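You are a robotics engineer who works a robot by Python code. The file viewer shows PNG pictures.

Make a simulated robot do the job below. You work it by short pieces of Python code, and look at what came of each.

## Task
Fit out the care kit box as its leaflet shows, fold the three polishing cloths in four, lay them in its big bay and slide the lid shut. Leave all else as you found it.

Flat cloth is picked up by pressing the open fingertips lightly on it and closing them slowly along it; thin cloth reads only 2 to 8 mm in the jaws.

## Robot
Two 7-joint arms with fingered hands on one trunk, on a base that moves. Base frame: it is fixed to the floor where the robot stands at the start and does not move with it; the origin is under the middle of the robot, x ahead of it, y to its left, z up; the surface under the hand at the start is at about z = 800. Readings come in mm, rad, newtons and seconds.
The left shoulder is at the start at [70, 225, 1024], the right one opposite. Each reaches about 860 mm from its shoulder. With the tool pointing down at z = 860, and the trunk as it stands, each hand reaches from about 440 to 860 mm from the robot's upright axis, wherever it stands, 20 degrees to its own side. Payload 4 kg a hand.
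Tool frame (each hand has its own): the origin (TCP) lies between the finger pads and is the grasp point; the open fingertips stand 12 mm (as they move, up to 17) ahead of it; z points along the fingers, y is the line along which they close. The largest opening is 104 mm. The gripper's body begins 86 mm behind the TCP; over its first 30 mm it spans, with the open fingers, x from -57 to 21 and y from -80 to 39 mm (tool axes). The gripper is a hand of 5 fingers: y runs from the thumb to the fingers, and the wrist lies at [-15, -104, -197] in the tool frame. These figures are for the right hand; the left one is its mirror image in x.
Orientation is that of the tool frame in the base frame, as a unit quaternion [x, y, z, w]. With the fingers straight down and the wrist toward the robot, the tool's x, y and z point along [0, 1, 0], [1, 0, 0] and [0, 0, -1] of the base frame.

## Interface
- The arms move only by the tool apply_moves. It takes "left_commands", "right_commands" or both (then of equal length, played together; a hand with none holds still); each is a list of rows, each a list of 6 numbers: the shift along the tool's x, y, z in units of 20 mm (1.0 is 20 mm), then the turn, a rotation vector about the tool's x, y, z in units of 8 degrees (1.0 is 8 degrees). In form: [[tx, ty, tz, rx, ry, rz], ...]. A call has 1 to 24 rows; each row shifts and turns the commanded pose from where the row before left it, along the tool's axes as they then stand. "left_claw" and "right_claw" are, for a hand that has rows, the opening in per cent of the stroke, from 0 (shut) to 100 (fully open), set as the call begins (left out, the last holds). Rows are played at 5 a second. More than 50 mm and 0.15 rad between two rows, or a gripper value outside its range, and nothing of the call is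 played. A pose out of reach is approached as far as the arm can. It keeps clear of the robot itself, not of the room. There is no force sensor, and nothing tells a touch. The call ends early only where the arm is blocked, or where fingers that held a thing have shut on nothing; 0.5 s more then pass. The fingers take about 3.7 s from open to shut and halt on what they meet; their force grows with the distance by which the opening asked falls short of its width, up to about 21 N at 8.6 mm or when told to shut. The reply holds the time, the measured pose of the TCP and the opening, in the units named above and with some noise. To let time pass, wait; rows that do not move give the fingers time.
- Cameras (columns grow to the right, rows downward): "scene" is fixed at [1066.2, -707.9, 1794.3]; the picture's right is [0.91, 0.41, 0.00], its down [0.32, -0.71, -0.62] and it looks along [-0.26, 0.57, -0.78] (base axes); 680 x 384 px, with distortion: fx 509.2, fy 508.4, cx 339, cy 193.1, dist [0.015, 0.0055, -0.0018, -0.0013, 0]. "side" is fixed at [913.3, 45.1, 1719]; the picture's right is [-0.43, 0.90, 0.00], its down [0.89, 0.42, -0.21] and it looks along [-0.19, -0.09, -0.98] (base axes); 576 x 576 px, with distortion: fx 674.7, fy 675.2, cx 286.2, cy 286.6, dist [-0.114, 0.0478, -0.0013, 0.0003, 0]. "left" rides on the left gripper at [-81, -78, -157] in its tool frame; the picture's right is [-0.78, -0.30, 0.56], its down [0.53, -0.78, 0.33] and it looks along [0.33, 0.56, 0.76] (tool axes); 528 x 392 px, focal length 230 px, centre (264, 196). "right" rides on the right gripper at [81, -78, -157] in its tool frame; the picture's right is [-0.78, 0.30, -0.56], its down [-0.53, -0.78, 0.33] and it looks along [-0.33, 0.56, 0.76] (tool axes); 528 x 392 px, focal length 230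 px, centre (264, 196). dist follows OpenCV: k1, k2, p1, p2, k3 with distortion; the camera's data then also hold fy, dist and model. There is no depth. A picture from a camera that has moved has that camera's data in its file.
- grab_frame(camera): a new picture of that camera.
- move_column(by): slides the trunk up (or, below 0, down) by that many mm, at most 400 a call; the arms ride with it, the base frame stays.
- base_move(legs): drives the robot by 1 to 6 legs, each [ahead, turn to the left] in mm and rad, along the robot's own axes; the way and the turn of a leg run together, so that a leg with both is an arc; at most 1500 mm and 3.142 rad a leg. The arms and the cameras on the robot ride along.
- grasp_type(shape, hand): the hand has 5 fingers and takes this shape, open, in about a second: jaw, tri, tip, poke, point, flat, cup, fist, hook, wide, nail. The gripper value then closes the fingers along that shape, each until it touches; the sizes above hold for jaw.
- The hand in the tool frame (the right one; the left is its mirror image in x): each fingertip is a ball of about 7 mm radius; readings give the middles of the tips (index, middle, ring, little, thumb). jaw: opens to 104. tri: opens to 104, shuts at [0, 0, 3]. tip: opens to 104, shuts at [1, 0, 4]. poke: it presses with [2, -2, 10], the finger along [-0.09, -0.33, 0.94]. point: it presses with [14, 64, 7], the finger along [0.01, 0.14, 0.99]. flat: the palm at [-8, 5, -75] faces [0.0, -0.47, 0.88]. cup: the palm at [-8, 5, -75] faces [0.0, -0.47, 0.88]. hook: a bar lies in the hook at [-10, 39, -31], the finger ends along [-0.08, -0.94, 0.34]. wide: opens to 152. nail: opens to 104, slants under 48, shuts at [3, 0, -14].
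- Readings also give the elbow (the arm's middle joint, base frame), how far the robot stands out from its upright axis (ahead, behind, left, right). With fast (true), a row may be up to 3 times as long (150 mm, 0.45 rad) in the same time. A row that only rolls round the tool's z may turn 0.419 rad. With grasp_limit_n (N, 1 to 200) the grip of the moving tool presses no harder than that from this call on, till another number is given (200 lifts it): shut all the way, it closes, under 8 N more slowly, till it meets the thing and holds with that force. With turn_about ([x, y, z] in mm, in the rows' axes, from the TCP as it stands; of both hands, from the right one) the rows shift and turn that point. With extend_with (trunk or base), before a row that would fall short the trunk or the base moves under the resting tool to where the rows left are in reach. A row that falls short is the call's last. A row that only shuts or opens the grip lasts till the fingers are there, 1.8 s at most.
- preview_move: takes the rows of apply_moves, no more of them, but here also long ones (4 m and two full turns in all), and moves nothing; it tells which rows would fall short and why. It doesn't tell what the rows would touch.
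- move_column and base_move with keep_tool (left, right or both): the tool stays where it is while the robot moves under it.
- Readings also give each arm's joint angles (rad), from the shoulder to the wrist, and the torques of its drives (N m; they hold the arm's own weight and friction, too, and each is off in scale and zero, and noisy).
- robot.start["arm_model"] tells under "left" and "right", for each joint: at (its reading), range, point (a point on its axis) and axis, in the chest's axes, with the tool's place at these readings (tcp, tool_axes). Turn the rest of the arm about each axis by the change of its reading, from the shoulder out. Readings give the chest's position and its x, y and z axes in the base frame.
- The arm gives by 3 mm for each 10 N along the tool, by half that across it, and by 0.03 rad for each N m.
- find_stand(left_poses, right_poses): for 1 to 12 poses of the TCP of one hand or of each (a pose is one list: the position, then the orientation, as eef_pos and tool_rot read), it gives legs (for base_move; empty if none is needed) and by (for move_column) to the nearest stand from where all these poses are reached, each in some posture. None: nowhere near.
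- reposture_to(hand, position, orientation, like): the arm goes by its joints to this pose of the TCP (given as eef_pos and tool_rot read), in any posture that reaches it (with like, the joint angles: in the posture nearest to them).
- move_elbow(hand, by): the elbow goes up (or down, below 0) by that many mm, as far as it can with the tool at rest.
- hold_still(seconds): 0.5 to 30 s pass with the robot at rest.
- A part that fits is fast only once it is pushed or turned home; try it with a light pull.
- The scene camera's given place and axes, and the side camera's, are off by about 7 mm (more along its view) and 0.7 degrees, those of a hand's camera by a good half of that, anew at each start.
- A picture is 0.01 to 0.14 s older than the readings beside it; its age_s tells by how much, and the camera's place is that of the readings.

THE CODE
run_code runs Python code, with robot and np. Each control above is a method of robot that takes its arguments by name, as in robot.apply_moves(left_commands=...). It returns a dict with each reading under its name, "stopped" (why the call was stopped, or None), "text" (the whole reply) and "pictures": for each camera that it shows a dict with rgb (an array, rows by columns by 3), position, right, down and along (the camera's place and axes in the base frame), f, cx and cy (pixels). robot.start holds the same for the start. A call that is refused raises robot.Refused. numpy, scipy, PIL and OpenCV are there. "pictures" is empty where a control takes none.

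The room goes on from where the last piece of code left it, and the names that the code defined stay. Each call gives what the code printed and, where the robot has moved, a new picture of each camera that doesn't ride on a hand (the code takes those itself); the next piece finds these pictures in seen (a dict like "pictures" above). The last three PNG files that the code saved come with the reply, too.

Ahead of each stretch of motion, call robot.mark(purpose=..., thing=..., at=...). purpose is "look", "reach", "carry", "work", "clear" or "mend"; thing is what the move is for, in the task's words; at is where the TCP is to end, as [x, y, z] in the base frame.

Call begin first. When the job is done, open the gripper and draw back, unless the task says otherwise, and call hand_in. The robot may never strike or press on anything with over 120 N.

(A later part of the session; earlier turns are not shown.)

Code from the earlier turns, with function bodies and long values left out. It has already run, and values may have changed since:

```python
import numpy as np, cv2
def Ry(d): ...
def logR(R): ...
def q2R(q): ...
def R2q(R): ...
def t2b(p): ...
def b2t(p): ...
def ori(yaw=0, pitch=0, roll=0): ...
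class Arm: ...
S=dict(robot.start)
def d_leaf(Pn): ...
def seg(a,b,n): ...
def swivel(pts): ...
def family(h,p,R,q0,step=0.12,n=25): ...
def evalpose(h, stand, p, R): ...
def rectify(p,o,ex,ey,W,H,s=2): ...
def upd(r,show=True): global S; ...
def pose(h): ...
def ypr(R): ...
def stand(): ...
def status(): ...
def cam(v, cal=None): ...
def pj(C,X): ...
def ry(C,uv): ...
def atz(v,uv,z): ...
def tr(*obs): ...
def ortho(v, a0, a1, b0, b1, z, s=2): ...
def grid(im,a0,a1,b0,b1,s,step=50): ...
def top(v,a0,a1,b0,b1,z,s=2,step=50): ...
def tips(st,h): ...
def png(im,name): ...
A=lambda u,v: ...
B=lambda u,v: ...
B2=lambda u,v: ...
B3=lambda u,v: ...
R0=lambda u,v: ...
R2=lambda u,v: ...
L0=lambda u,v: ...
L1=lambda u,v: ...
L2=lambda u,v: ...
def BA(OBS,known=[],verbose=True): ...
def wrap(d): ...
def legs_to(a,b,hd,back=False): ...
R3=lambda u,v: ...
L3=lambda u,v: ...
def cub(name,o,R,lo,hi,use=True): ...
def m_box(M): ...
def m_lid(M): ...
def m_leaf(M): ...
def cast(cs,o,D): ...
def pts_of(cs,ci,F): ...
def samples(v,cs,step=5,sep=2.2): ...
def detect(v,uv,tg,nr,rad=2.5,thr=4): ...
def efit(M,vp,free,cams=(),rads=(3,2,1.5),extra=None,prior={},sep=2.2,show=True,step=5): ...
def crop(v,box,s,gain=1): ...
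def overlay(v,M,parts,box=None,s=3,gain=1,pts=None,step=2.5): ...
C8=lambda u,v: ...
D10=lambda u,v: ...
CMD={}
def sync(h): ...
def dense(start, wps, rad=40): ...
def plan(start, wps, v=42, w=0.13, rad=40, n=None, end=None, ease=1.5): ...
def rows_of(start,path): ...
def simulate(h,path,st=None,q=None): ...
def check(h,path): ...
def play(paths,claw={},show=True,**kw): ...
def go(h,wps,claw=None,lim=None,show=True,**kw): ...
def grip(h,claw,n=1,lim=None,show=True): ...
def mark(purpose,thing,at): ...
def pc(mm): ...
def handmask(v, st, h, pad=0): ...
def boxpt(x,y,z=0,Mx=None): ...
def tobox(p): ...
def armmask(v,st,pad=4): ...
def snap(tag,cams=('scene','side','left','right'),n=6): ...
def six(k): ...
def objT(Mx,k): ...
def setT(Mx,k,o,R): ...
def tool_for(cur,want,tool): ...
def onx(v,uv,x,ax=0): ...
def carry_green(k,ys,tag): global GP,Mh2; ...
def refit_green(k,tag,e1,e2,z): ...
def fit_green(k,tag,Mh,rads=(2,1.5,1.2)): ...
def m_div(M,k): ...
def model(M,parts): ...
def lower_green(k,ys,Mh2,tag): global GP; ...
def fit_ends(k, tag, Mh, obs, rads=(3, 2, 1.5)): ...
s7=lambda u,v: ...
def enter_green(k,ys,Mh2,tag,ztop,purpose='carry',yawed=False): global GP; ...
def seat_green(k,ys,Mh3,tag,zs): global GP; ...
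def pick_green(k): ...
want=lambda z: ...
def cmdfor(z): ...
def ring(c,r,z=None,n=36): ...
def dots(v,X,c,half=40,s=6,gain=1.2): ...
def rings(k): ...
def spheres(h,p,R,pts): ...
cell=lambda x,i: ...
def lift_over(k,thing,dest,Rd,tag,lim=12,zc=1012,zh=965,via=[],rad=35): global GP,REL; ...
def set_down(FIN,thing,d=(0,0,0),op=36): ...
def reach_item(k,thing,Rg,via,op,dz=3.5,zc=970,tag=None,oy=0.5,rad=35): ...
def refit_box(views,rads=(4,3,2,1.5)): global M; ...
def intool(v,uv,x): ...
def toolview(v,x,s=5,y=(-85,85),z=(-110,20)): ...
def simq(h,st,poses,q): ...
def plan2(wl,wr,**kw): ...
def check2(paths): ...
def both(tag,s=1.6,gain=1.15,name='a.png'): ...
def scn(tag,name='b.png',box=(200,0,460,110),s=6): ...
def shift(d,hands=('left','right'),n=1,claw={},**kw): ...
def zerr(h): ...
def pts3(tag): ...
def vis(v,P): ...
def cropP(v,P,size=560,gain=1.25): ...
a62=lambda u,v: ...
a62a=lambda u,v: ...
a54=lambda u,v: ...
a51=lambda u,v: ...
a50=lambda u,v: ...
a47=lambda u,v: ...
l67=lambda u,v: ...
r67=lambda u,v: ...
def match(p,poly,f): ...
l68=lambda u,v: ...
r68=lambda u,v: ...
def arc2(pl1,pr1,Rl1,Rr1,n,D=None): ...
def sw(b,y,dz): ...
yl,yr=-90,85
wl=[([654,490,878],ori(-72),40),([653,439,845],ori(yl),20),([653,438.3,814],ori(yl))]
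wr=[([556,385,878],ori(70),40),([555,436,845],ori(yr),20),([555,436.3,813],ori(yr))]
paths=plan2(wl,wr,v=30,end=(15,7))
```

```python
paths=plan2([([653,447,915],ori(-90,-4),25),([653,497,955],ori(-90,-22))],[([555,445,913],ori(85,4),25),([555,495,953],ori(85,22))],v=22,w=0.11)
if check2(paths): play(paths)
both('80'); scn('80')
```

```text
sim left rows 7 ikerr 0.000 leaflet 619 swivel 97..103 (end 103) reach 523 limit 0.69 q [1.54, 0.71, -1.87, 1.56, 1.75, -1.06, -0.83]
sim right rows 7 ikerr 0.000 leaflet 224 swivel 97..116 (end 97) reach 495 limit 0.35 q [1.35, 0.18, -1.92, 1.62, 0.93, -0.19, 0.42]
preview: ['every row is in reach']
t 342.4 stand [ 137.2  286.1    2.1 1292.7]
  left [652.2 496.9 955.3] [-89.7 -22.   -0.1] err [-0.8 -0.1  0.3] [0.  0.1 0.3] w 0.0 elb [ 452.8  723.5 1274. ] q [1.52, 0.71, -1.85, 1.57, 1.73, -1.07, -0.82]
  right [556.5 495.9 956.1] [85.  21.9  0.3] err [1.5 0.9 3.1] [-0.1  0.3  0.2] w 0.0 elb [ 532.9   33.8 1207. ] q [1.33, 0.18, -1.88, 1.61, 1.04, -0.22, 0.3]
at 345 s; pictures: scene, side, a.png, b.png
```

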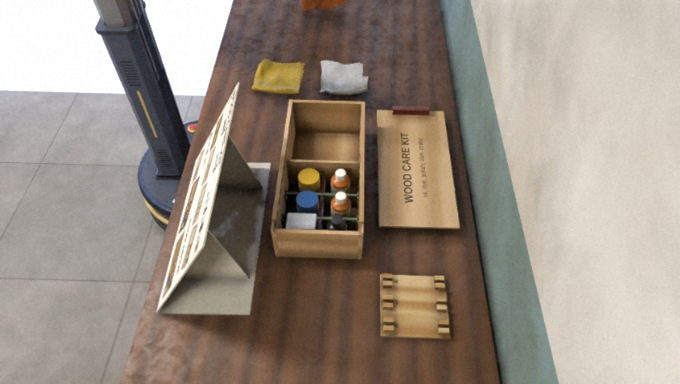

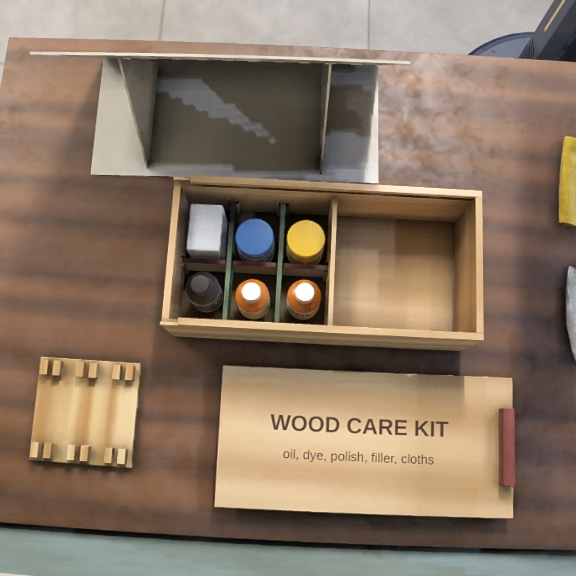

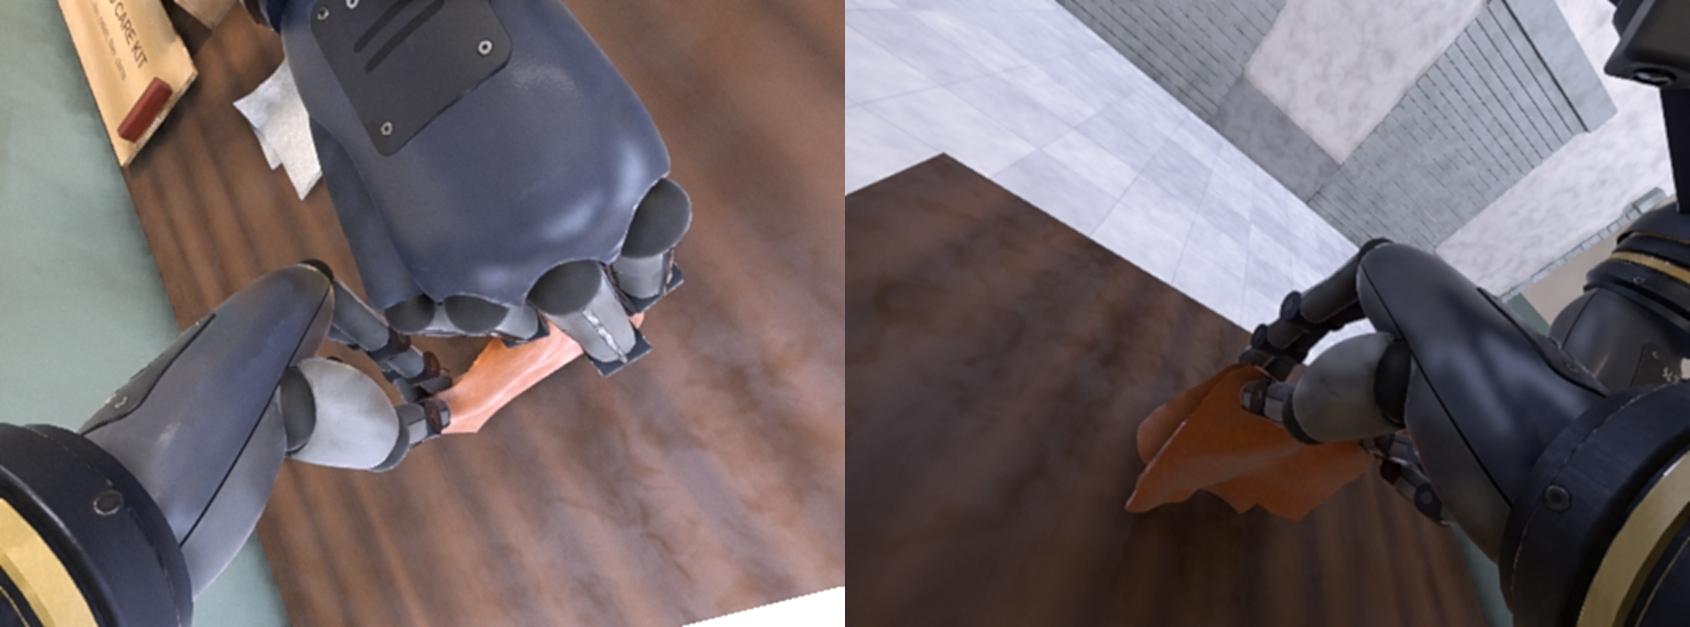

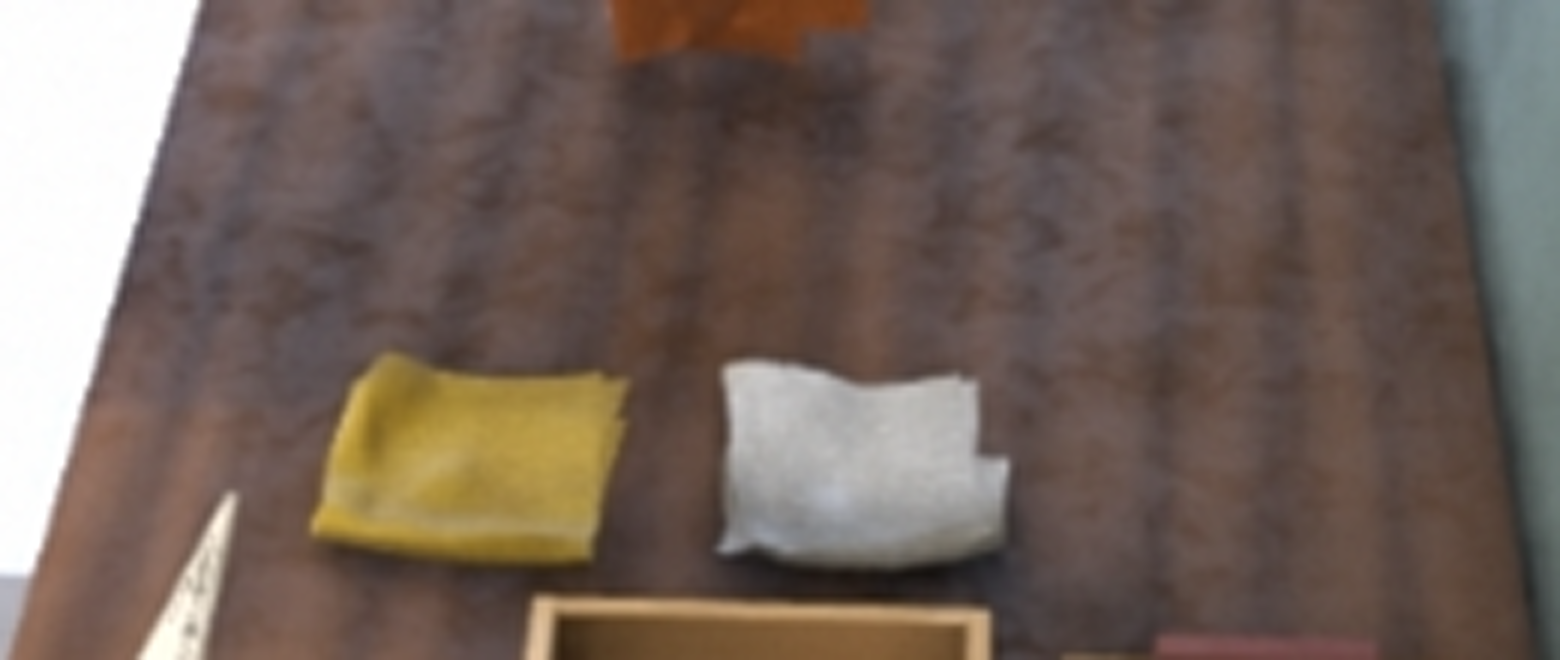

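```python
ll,rr,sc=pts3('80')
print(tr(rr((1128,512)),sc((625,62))),tr(rr((1240,514)),sc((800,62))),tr(rr((1299,521)),sc((868,26))))
def sw(a,db,y,ps,dz): return [([a,487+db,935+dz],ori(y,ps[0]),15),([a,395+db,906+dz],ori(y,ps[1]),30),([a,330+db,867+dz],ori(y,ps[2]),30),([a,285+db,829+dz],ori(y,ps[3]))]
paths=plan2(sw(653,0,-90,(-22,-18,-10,-4),0),sw(555,-2,85,(22,20,16,14),-2),v=16); check2(paths)
```

```text
(array([550.6, 468. , 826.4]), [0.9, 0.9]) (array([646.9, 496.1, 810.6]), [0.9, 0.9]) (array([685.7, 491.9, 837.1]), [0.1, 0.1])
sim left rows 18 ikerr 0.000 leaflet 489 swivel 91..102 (end 91) reach 554 limit 0.68 q [1.16, 0.28, -1.75, 1.18, 1.78, -0.73, -0.9]
sim right rows 18 ikerr 0.000 leaflet 153 swivel 93..123 (end 123) reach 472 limit 0.21 q [1.39, 0.49, -2.36, 1.67, 0.98, 0.15, 0.21]
preview: ['every row is in reach']
at 345 s; pictures: scene, side
```

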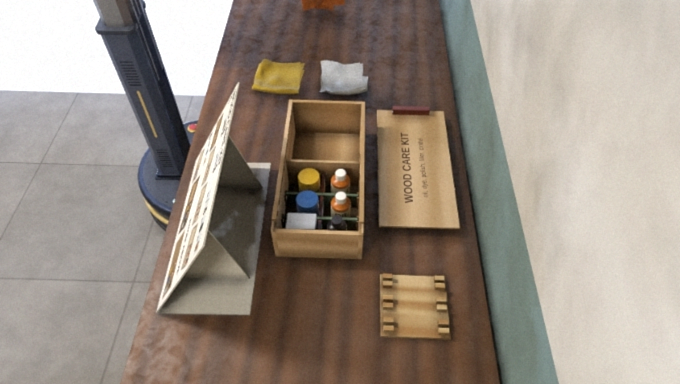

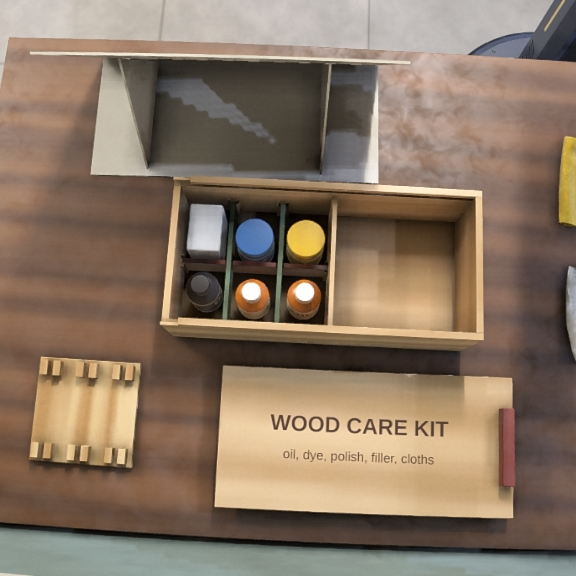

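```python
mark('work','orange cloth',[604,284,829])
k=10
play({h:paths[h][:k] for h in paths})
both('81'); scn('81')
```

```text
t 347.1 stand [ 137.1  286.3    2.1 1290.6]
  left [652.6 374.1 893.5] [-89.9 -15.3   0. ] err [-0.4 -0.2 -0. ] [-0.1 -0.   0.1] w 0.0 elb [ 492.9  650.6 1228. ] q [1.38, 0.45, -1.85, 1.43, 1.71, -0.89, -0.71]
  right [556.2 373.6 894.1] [84.9 18.7  0.2] err [1.2 1.3 2.6] [-0.   0.2 -0.1] w 0.0 elb [ 518.2  -45.7 1219. ] q [1.37, 0.42, -2.11, 1.74, 1.03, -0.03, 0.22]
at 347 s; pictures: scene, side, a.png, b.png
```

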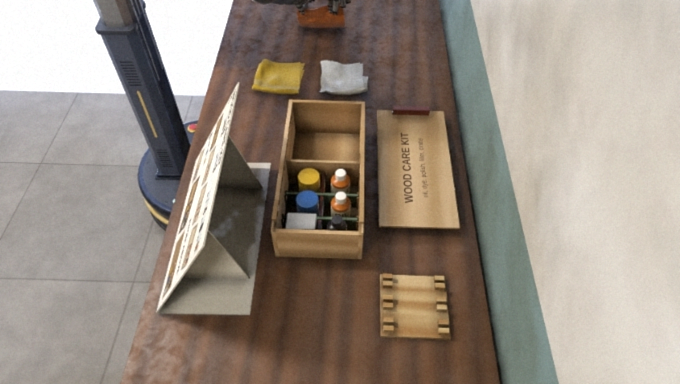

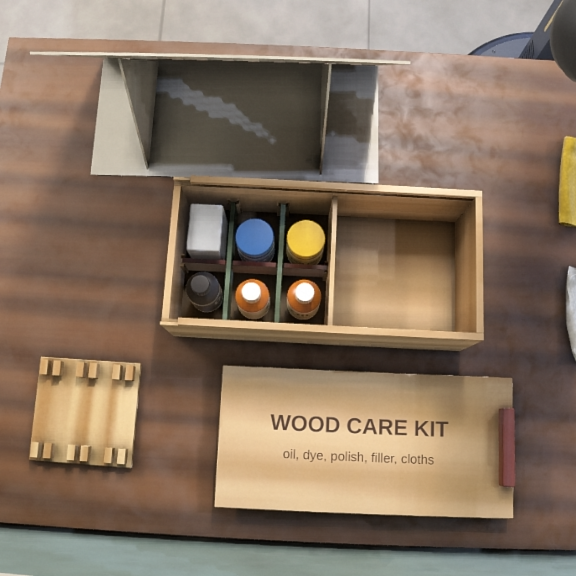

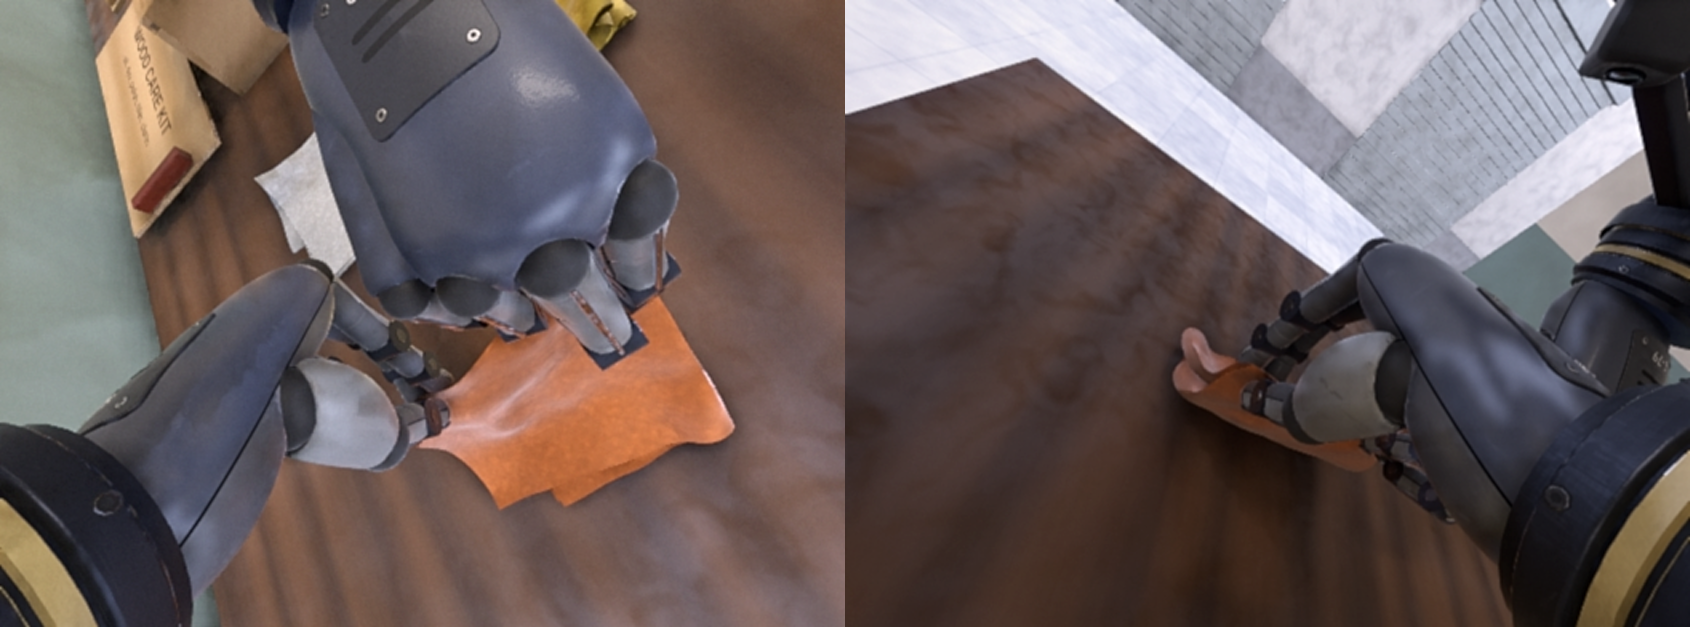

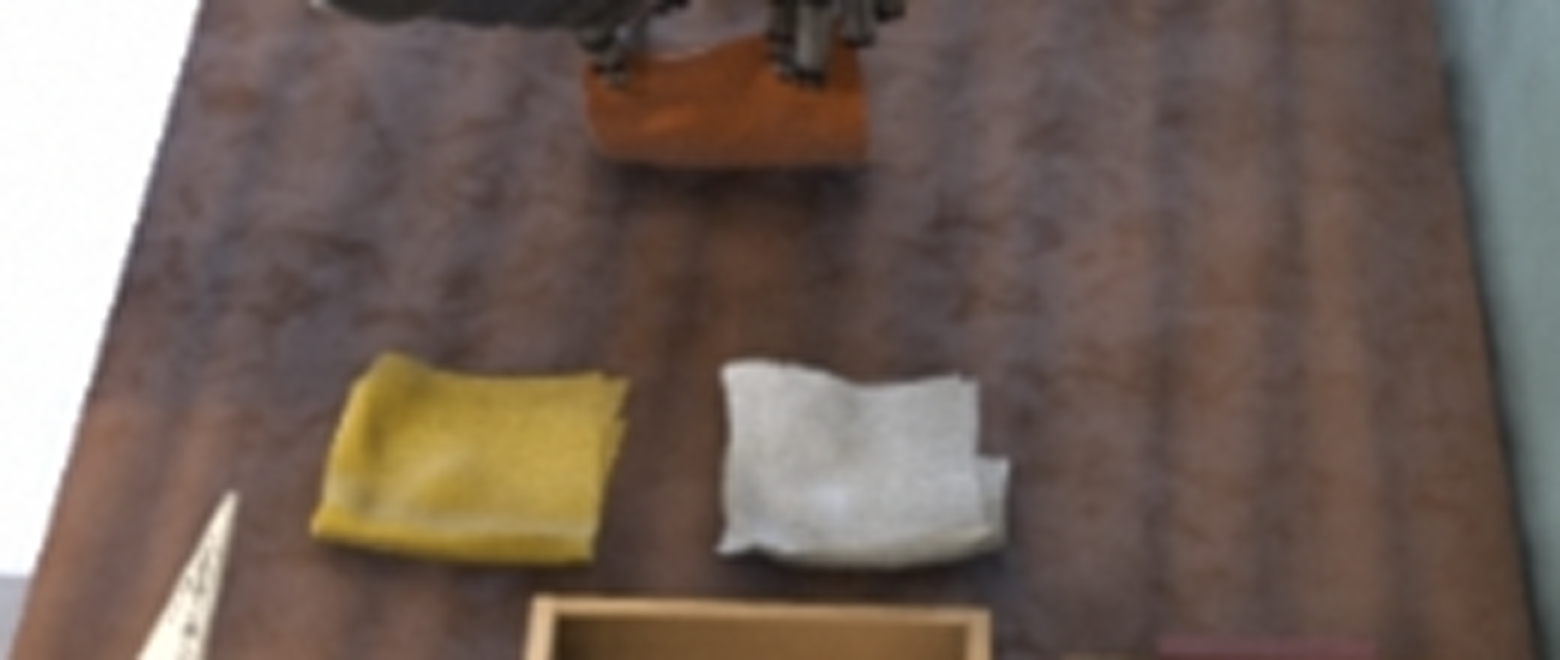

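```python
play({h:paths[h][k:] for h in paths})
mark('clear','orange cloth',[640,470,935])
shift([0,-5,0],n=5,claw={'left':pc(38),'right':pc(38)})
wl=[([653,281,872],ori(-88,-2),25),([660,470,935],ori(-50,5))]
wr=[([555,275,872],ori(84,10),25),([600,170,895],ori(84,4),30),([680,92,885],ori(86,0))]
paths=plan2(wl,wr,v=32)
if check2(paths): play(paths)
both('82'); scn('82')
ims=[top(v,400,800,40,450,808,1.5,20) for v in ['82_left','82_right','82_scene']]
png(np.hstack(ims),'c.png')
```

```text
t 349.4 stand [ 137.2  285.7    2.1 1291.4]
  left [652.5 284.5 828.9] [-89.9  -3.9   0.2] err [-0.5 -0.5 -0.1] [-0.1 -0.2  0.1] w 0.0 elb [ 491.2  597.1 1162. ] q [1.17, 0.28, -1.76, 1.2, 1.78, -0.72, -0.89]
  right [556.2 284.2 829.3] [85.  14.3 -0. ] err [1.2 1.2 2.3] [ 0.3 -0.   0. ] w 0.0 elb [ 511.3  -67.7 1227. ] q [1.4, 0.49, -2.35, 1.67, 0.98, 0.15, 0.22]
t 350.7 stand [ 137.3  285.8    2.1 1291.4]
  left [653.3 279.7 829.6] [-89.9  -3.9   0.2] err [ 0.3 -0.3  0.6] [-0.1 -0.2  0.1] w 38.9 elb [ 491.9  593.6 1161. ] q [1.17, 0.27, -1.76, 1.18, 1.77, -0.73, -0.89]
  right [555.7 279.6 828.9] [85.  14.3 -0. ] err [0.7 1.6 1.9] [ 0.3 -0.   0. ] w 37.1 elb [ 510.1  -70.4 1228. ] q [1.4, 0.5, -2.36, 1.68, 0.97, 0.16, 0.22]
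sim left rows 10 ikerr 0.000 leaflet 480 swivel 92..101 (end 101) reach 549 limit 0.68 q [1.36, 0.95, -1.83, 1.78, 1.36, -0.45, -0.02]
sim right rows 10 ikerr 0.044 leaflet 157 swivel 123..138 (end 138) reach 523 limit 0.02 q [1.69, 0.62, -2.54, 1.36, -0.12, 0.59, 1.33]
preview: ['every row is in reach']
t 353.2 stand [ 137.2  285.9    2.1 1291.3]
  left [659.3 469.9 935.5] [-49.6   5.1  -0. ] err [-0.7 -0.1  0.5] [-0.1 -0.   0.4] w 38.9 elb [ 392.7  776.8 1246. ] q [1.38, 0.95, -1.85, 1.79, 1.35, -0.44, 0.0]
  right [681.1  92.7 886.5] [86.  -0.1  0.4] err [1.1 0.7 1.5] [-0.   0.4  0. ] w 37.1 elb [ 486.9 -123.6 1291. ] q [1.63, 0.68, -2.39, 1.36, -0.34, 0.63, 1.48]
at 353 s; pictures: scene, side, a.png, b.png, c.png
```

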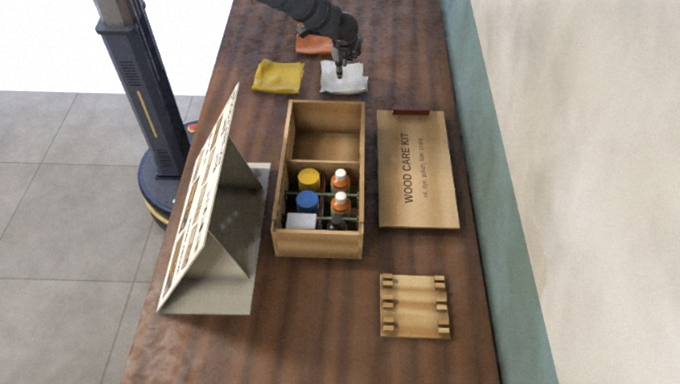

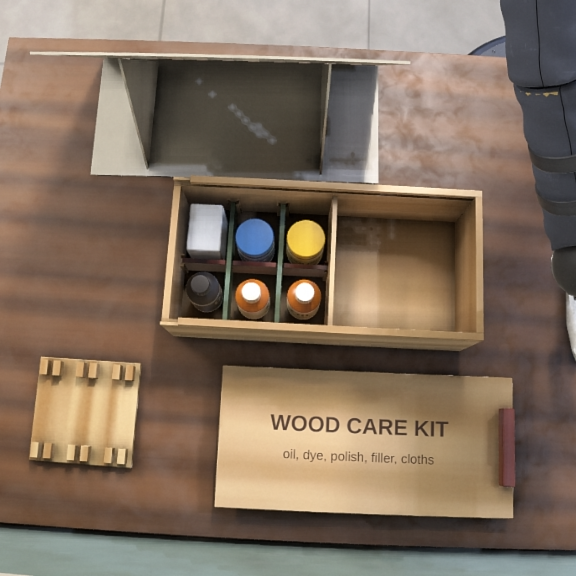

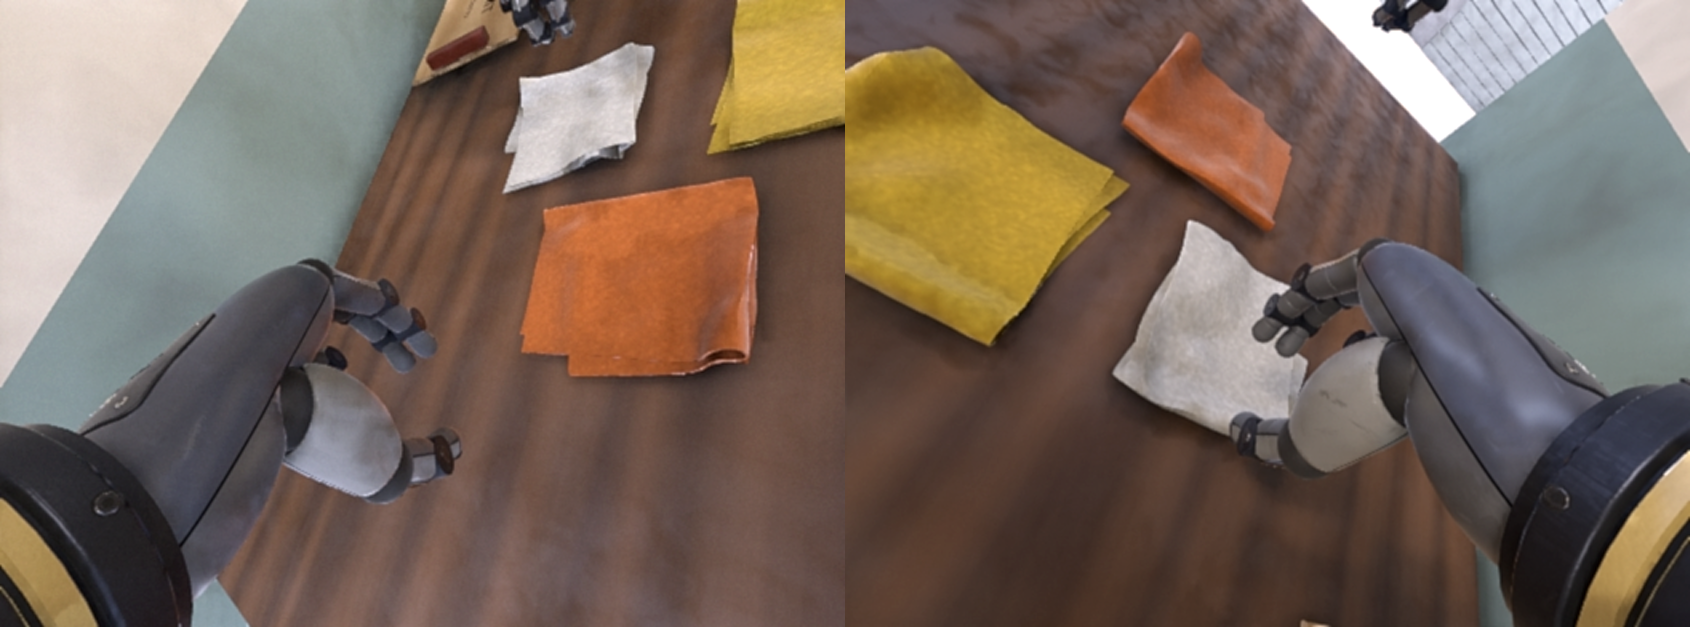

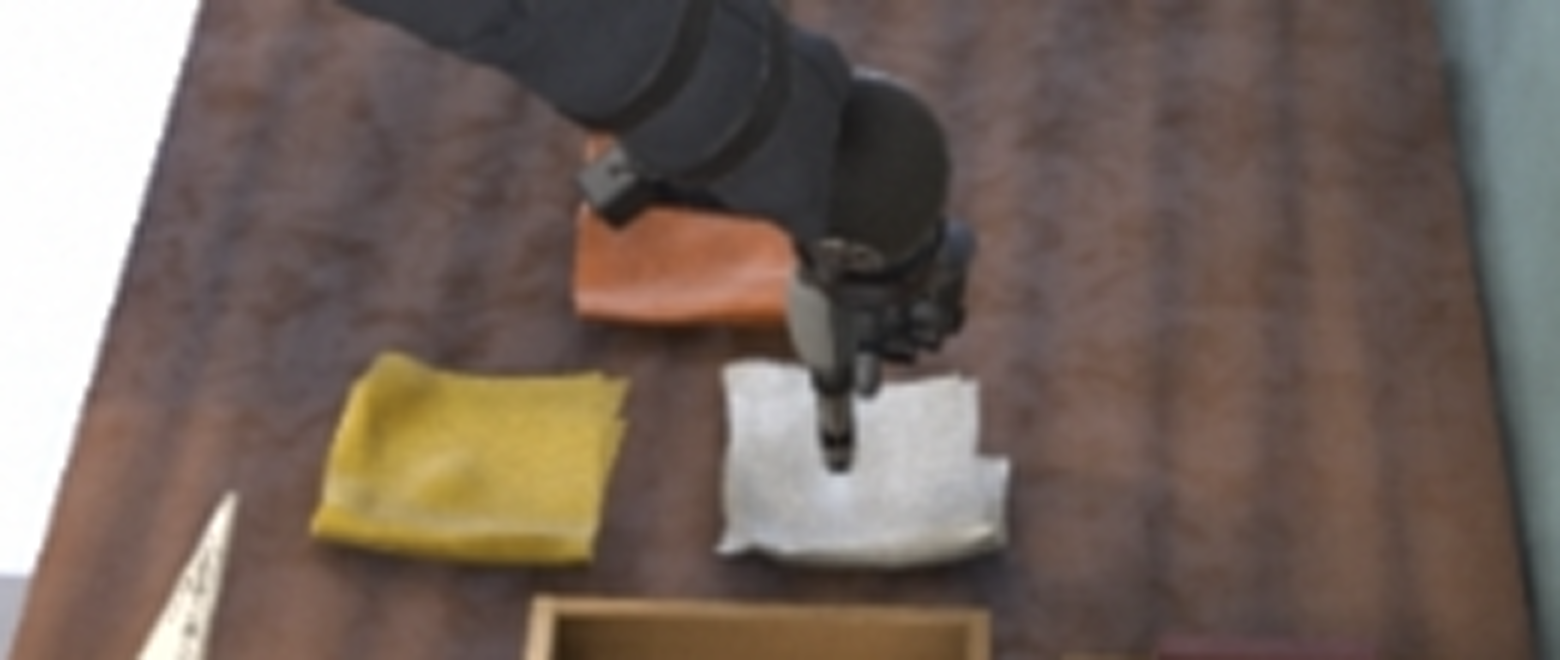

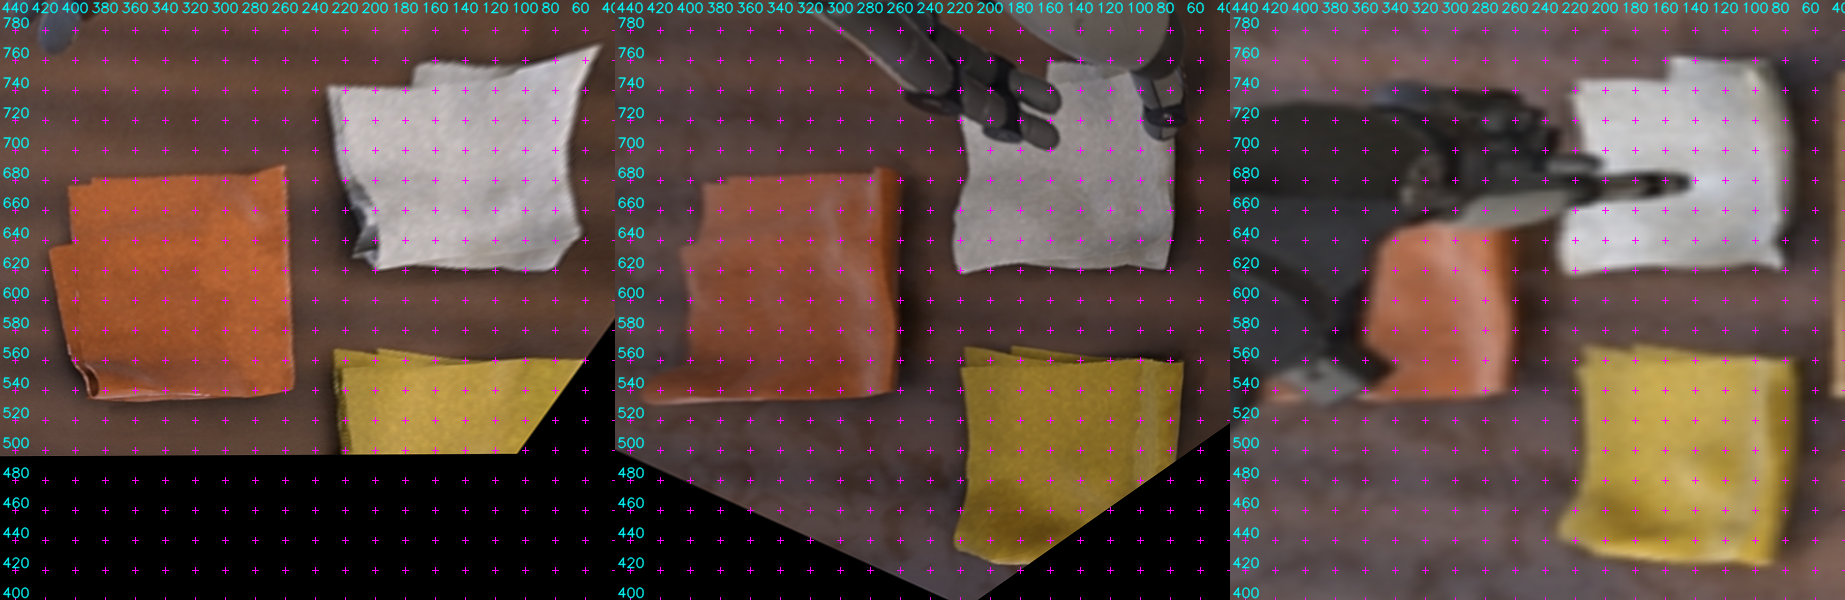

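```python
mark('reach','white cloth',[687,87,813])
path=plan(CMD['right'],[([686,86,845],ori(88),15),([686,86,812],ori(88))],v=24,end=(14,6))
if check('right',path): play({'right':path},{'right':pc(31)})
both('83a'); print(tips(S,'right'))
# preview of the carry
q=simulate('right',plan(CMD['right'],[([686,86,970],ori(88))]))
pa=plan((np.array([686,86,970.]),ori(88)),[([655,20,1030],ori(90,-5),30),([649,-100,1000],ori(90,-10),40),([649,-170,900],ori(90,-18),30),([649,-215,830],ori(90,-20))],v=20)
simulate('right',pa,q=q)
```

```text
sim right rows 8 ikerr 0.000 leaflet 125 swivel 129..130 (end 129) reach 565 limit 0.18 q [1.39, 0.61, -2.29, 1.11, -0.31, 0.68, 1.32]
preview: every row is in reach
t 355.1 stand [ 136.9  285.9    2.1 1290.6]
  right [686.6  87.  814.5] [88.  -0.1  0.4] err [0.6 1.  2.5] [-0.   0.4  0. ] w 31.5 elb [ 489.  -108.2 1221. ] q [1.36, 0.63, -2.21, 1.11, -0.41, 0.7, 1.38]
[[678.4 110.  809.7]
 [696.3 108.4 811.7]
 [711.4  79.5 869.7]
 [723.9  78.1 876.3]
 [685.4  64.3 811.5]]
sim right rows 6 ikerr 0.000 leaflet 121 swivel 124..125 (end 124) reach 560 limit 0.22 q [1.8, 0.76, -2.35, 1.45, -0.49, 0.76, 1.65]
sim right rows 23 ikerr 0.000 leaflet 70 swivel 123..140 (end 140) reach 596 limit 0.02 q [1.45, 0.9, -2.42, 0.88, -0.54, 0.93, 1.12]
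at 355 s; pictures: scene, side, a.png
```

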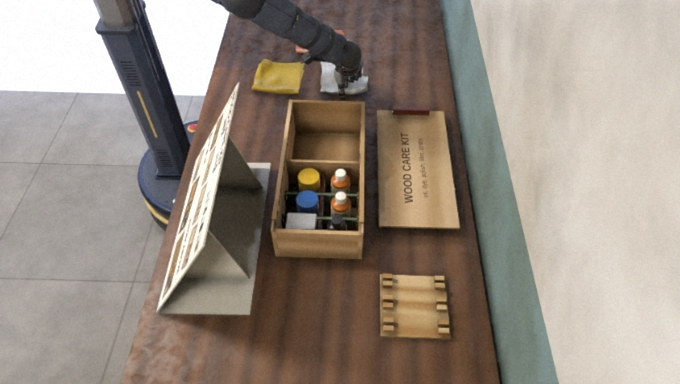

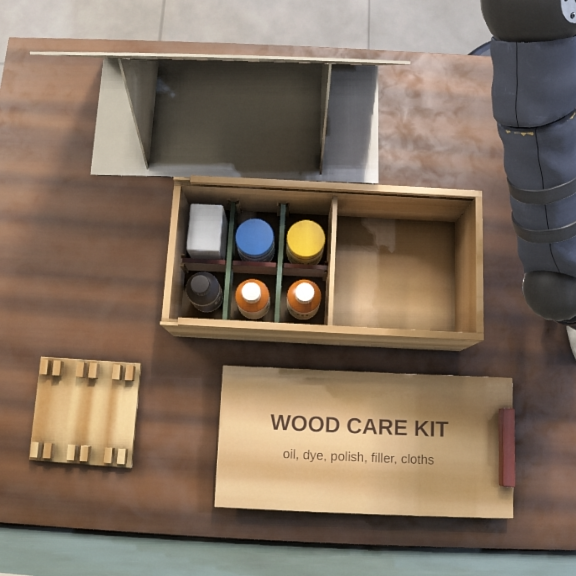

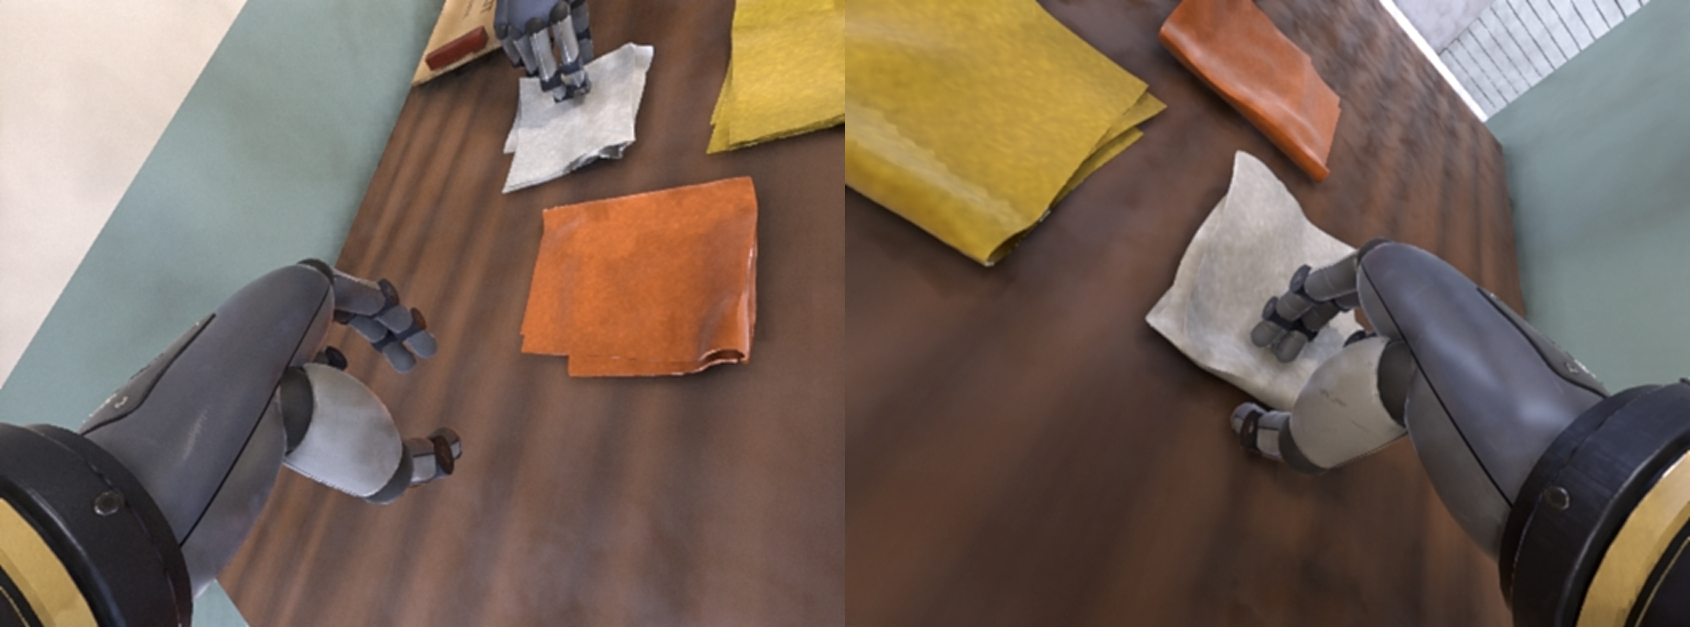

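```python
status()
print(CMD['right'][0], pose('right')[0])
snap('84',['scene','side','left','right'])
both('84',name='b84.png')
```

```text
t 355.1 stand [ 136.9  285.9    2.1 1290.6]
  left [659.2 469.5 935.4] [-49.8   5.1   0.1] w 38.9 tri elb [ 393.6  776.4 1245. ] q [1.38, 0.95, -1.85, 1.79, 1.35, -0.44, 0.0]
  right [686.6  87.  814.5] [88.  -0.1  0.4] w 31.5 tri elb [ 489.  -108.2 1221. ] q [1.36, 0.63, -2.21, 1.11, -0.41, 0.7, 1.38]
[686.  86. 812.] [686.6  87.  814.5]
at 355 s; pictures: b84.png
```

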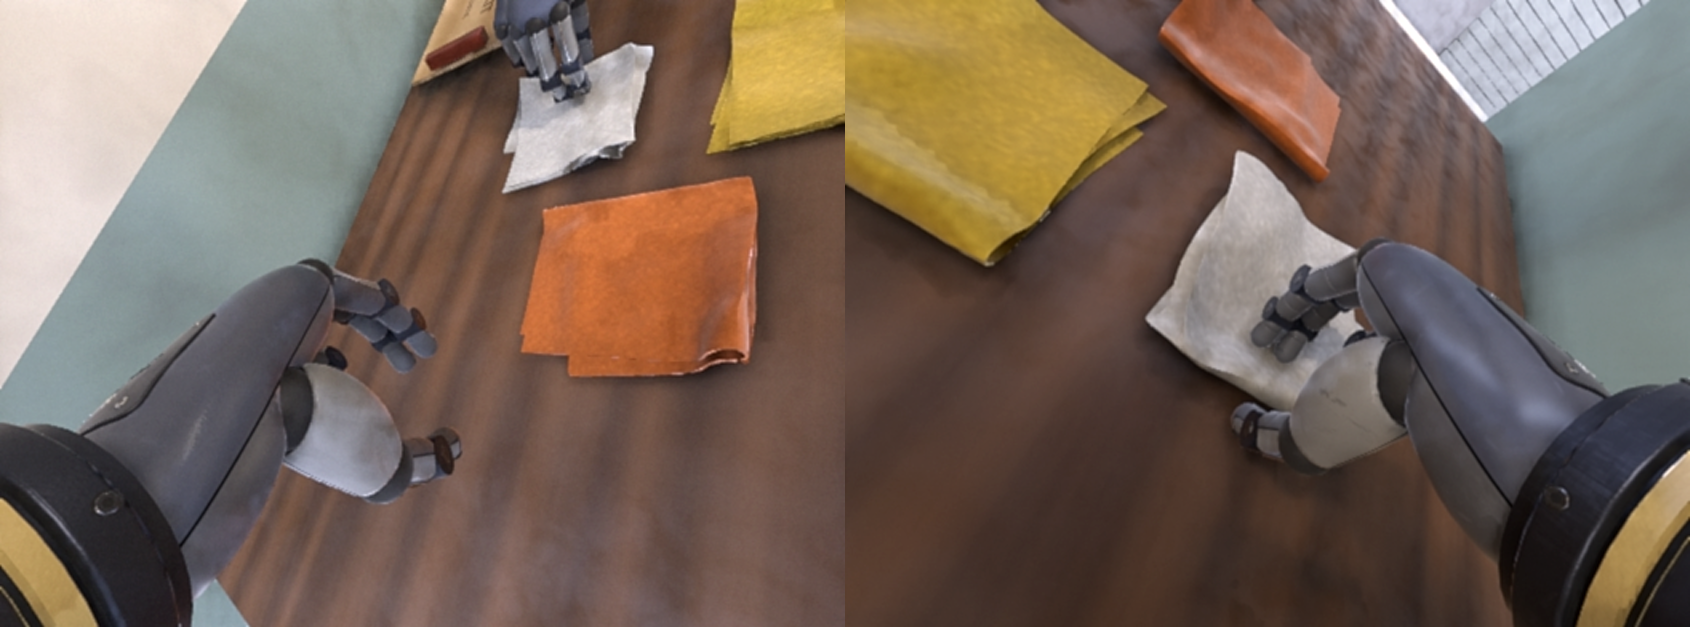

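```python
import time
import os
print(os.listdir('.'))
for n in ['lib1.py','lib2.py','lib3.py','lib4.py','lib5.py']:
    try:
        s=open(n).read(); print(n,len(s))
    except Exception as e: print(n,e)
print(tips(S,'right'))
```

```text
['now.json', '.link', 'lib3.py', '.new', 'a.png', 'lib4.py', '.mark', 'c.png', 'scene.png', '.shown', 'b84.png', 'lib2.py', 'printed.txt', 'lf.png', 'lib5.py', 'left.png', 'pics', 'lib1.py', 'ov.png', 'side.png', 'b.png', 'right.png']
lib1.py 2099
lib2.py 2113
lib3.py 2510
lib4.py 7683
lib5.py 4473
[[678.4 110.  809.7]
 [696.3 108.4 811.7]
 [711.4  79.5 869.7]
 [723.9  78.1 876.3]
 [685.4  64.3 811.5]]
at 355 s; pictures: none, as the robot has not moved
```

```python
mark("reach","white polishing cloth",(686,86,811))
p0=np.array([686,86,810.5]);R0=ori(88)
play({'right':[(p0,R0)]*6},{'right':0},True,grasp_limit_n=12)
print(tips(S,'right'))
snap('85',['left','right'])
both('85')
```

```text
t 356.7 stand [ 136.3  286.3    2.  1290.6]
  right [687.3  88.5 815.4] [88.   0.2  0.2] err [1.3 2.5 4.9] [0.2 0.2 0. ] w 0.0 elb [ 489.  -108.2 1221. ] q [1.36, 0.63, -2.21, 1.11, -0.41, 0.7, 1.38]
[[677.7  92.4 810.6]
 [694.9  93.5 810.8]
 [711.9  80.8 870.6]
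 [724.4  79.3 877.2]
 [686.8  77.  810.5]]
at 357 s; pictures: scene, side, a.png
```

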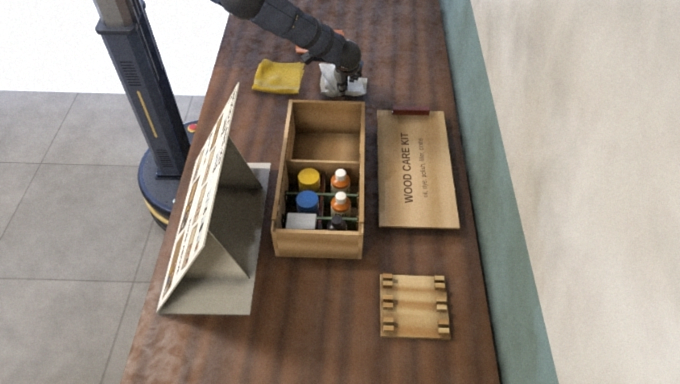

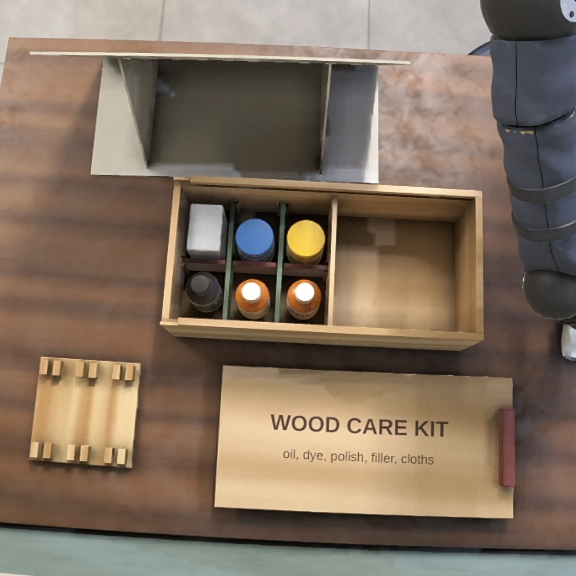

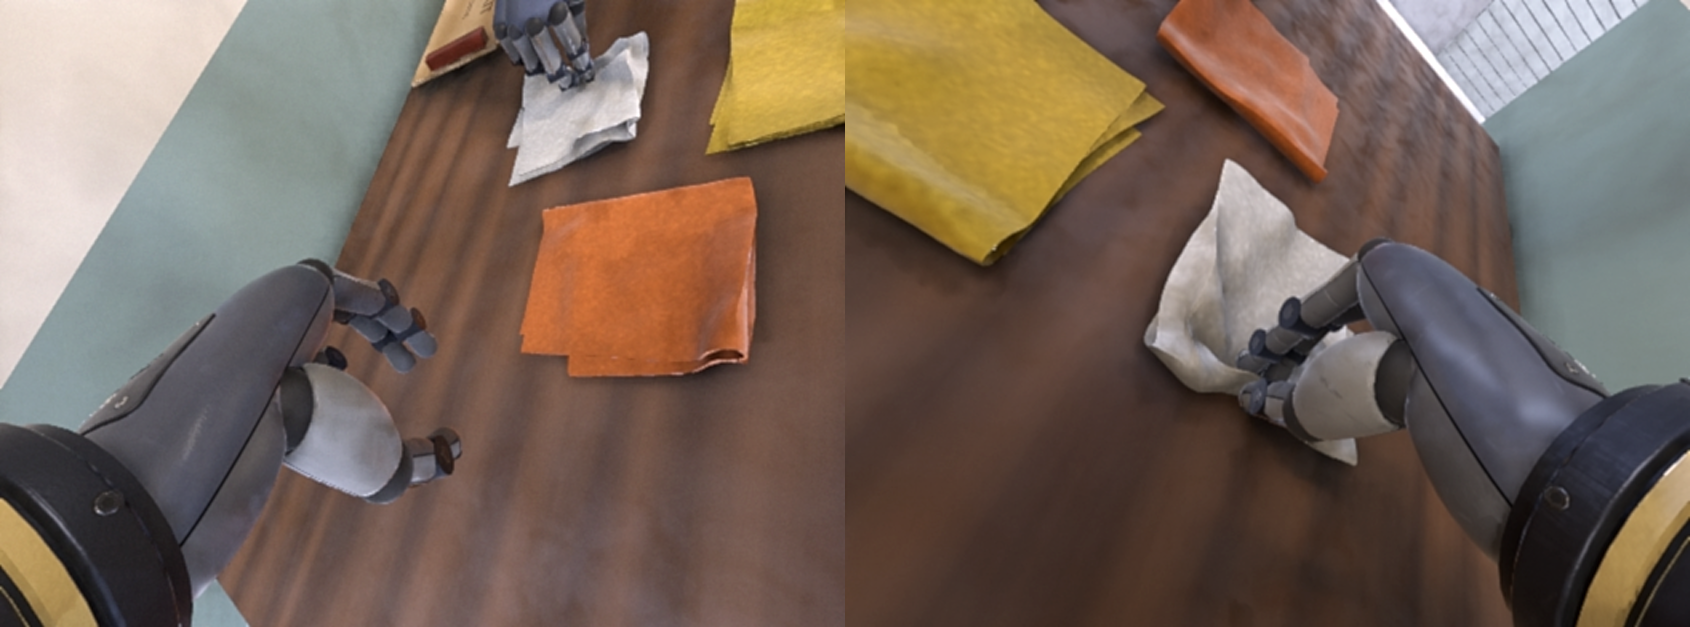

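```python
status()
mark("carry","white polishing cloth",(649,-212,830))
go('right',[((684,92,862),ori(88))],v=18)
snap('86',['left','right','scene'])
both('86'); scn('86')
```

```text
t 356.7 stand [ 136.3  286.3    2.  1290.6]
  left [658.7 469.8 935.6] [-49.8   5.1   0.1] w 38.9 tri elb [ 393.6  776.4 1245. ] q [1.38, 0.95, -1.85, 1.79, 1.35, -0.44, 0.0]
  right [687.3  88.5 815.4] [88.   0.2  0.2] w 0.0 tri elb [ 489.  -108.2 1221. ] q [1.36, 0.63, -2.21, 1.11, -0.41, 0.7, 1.38]
t 358.6 stand [ 137.3  286.1    2.1 1291.4]
  right [685.   93.5 863.6] [88.   0.2  0.2] err [1.  1.5 1.6] [0.2 0.2 0. ] w 0.0 elb [ 483.5 -126.5 1255. ] q [1.48, 0.7, -2.21, 1.27, -0.52, 0.69, 1.52]
at 359 s; pictures: scene, side, a.png, b.png
```

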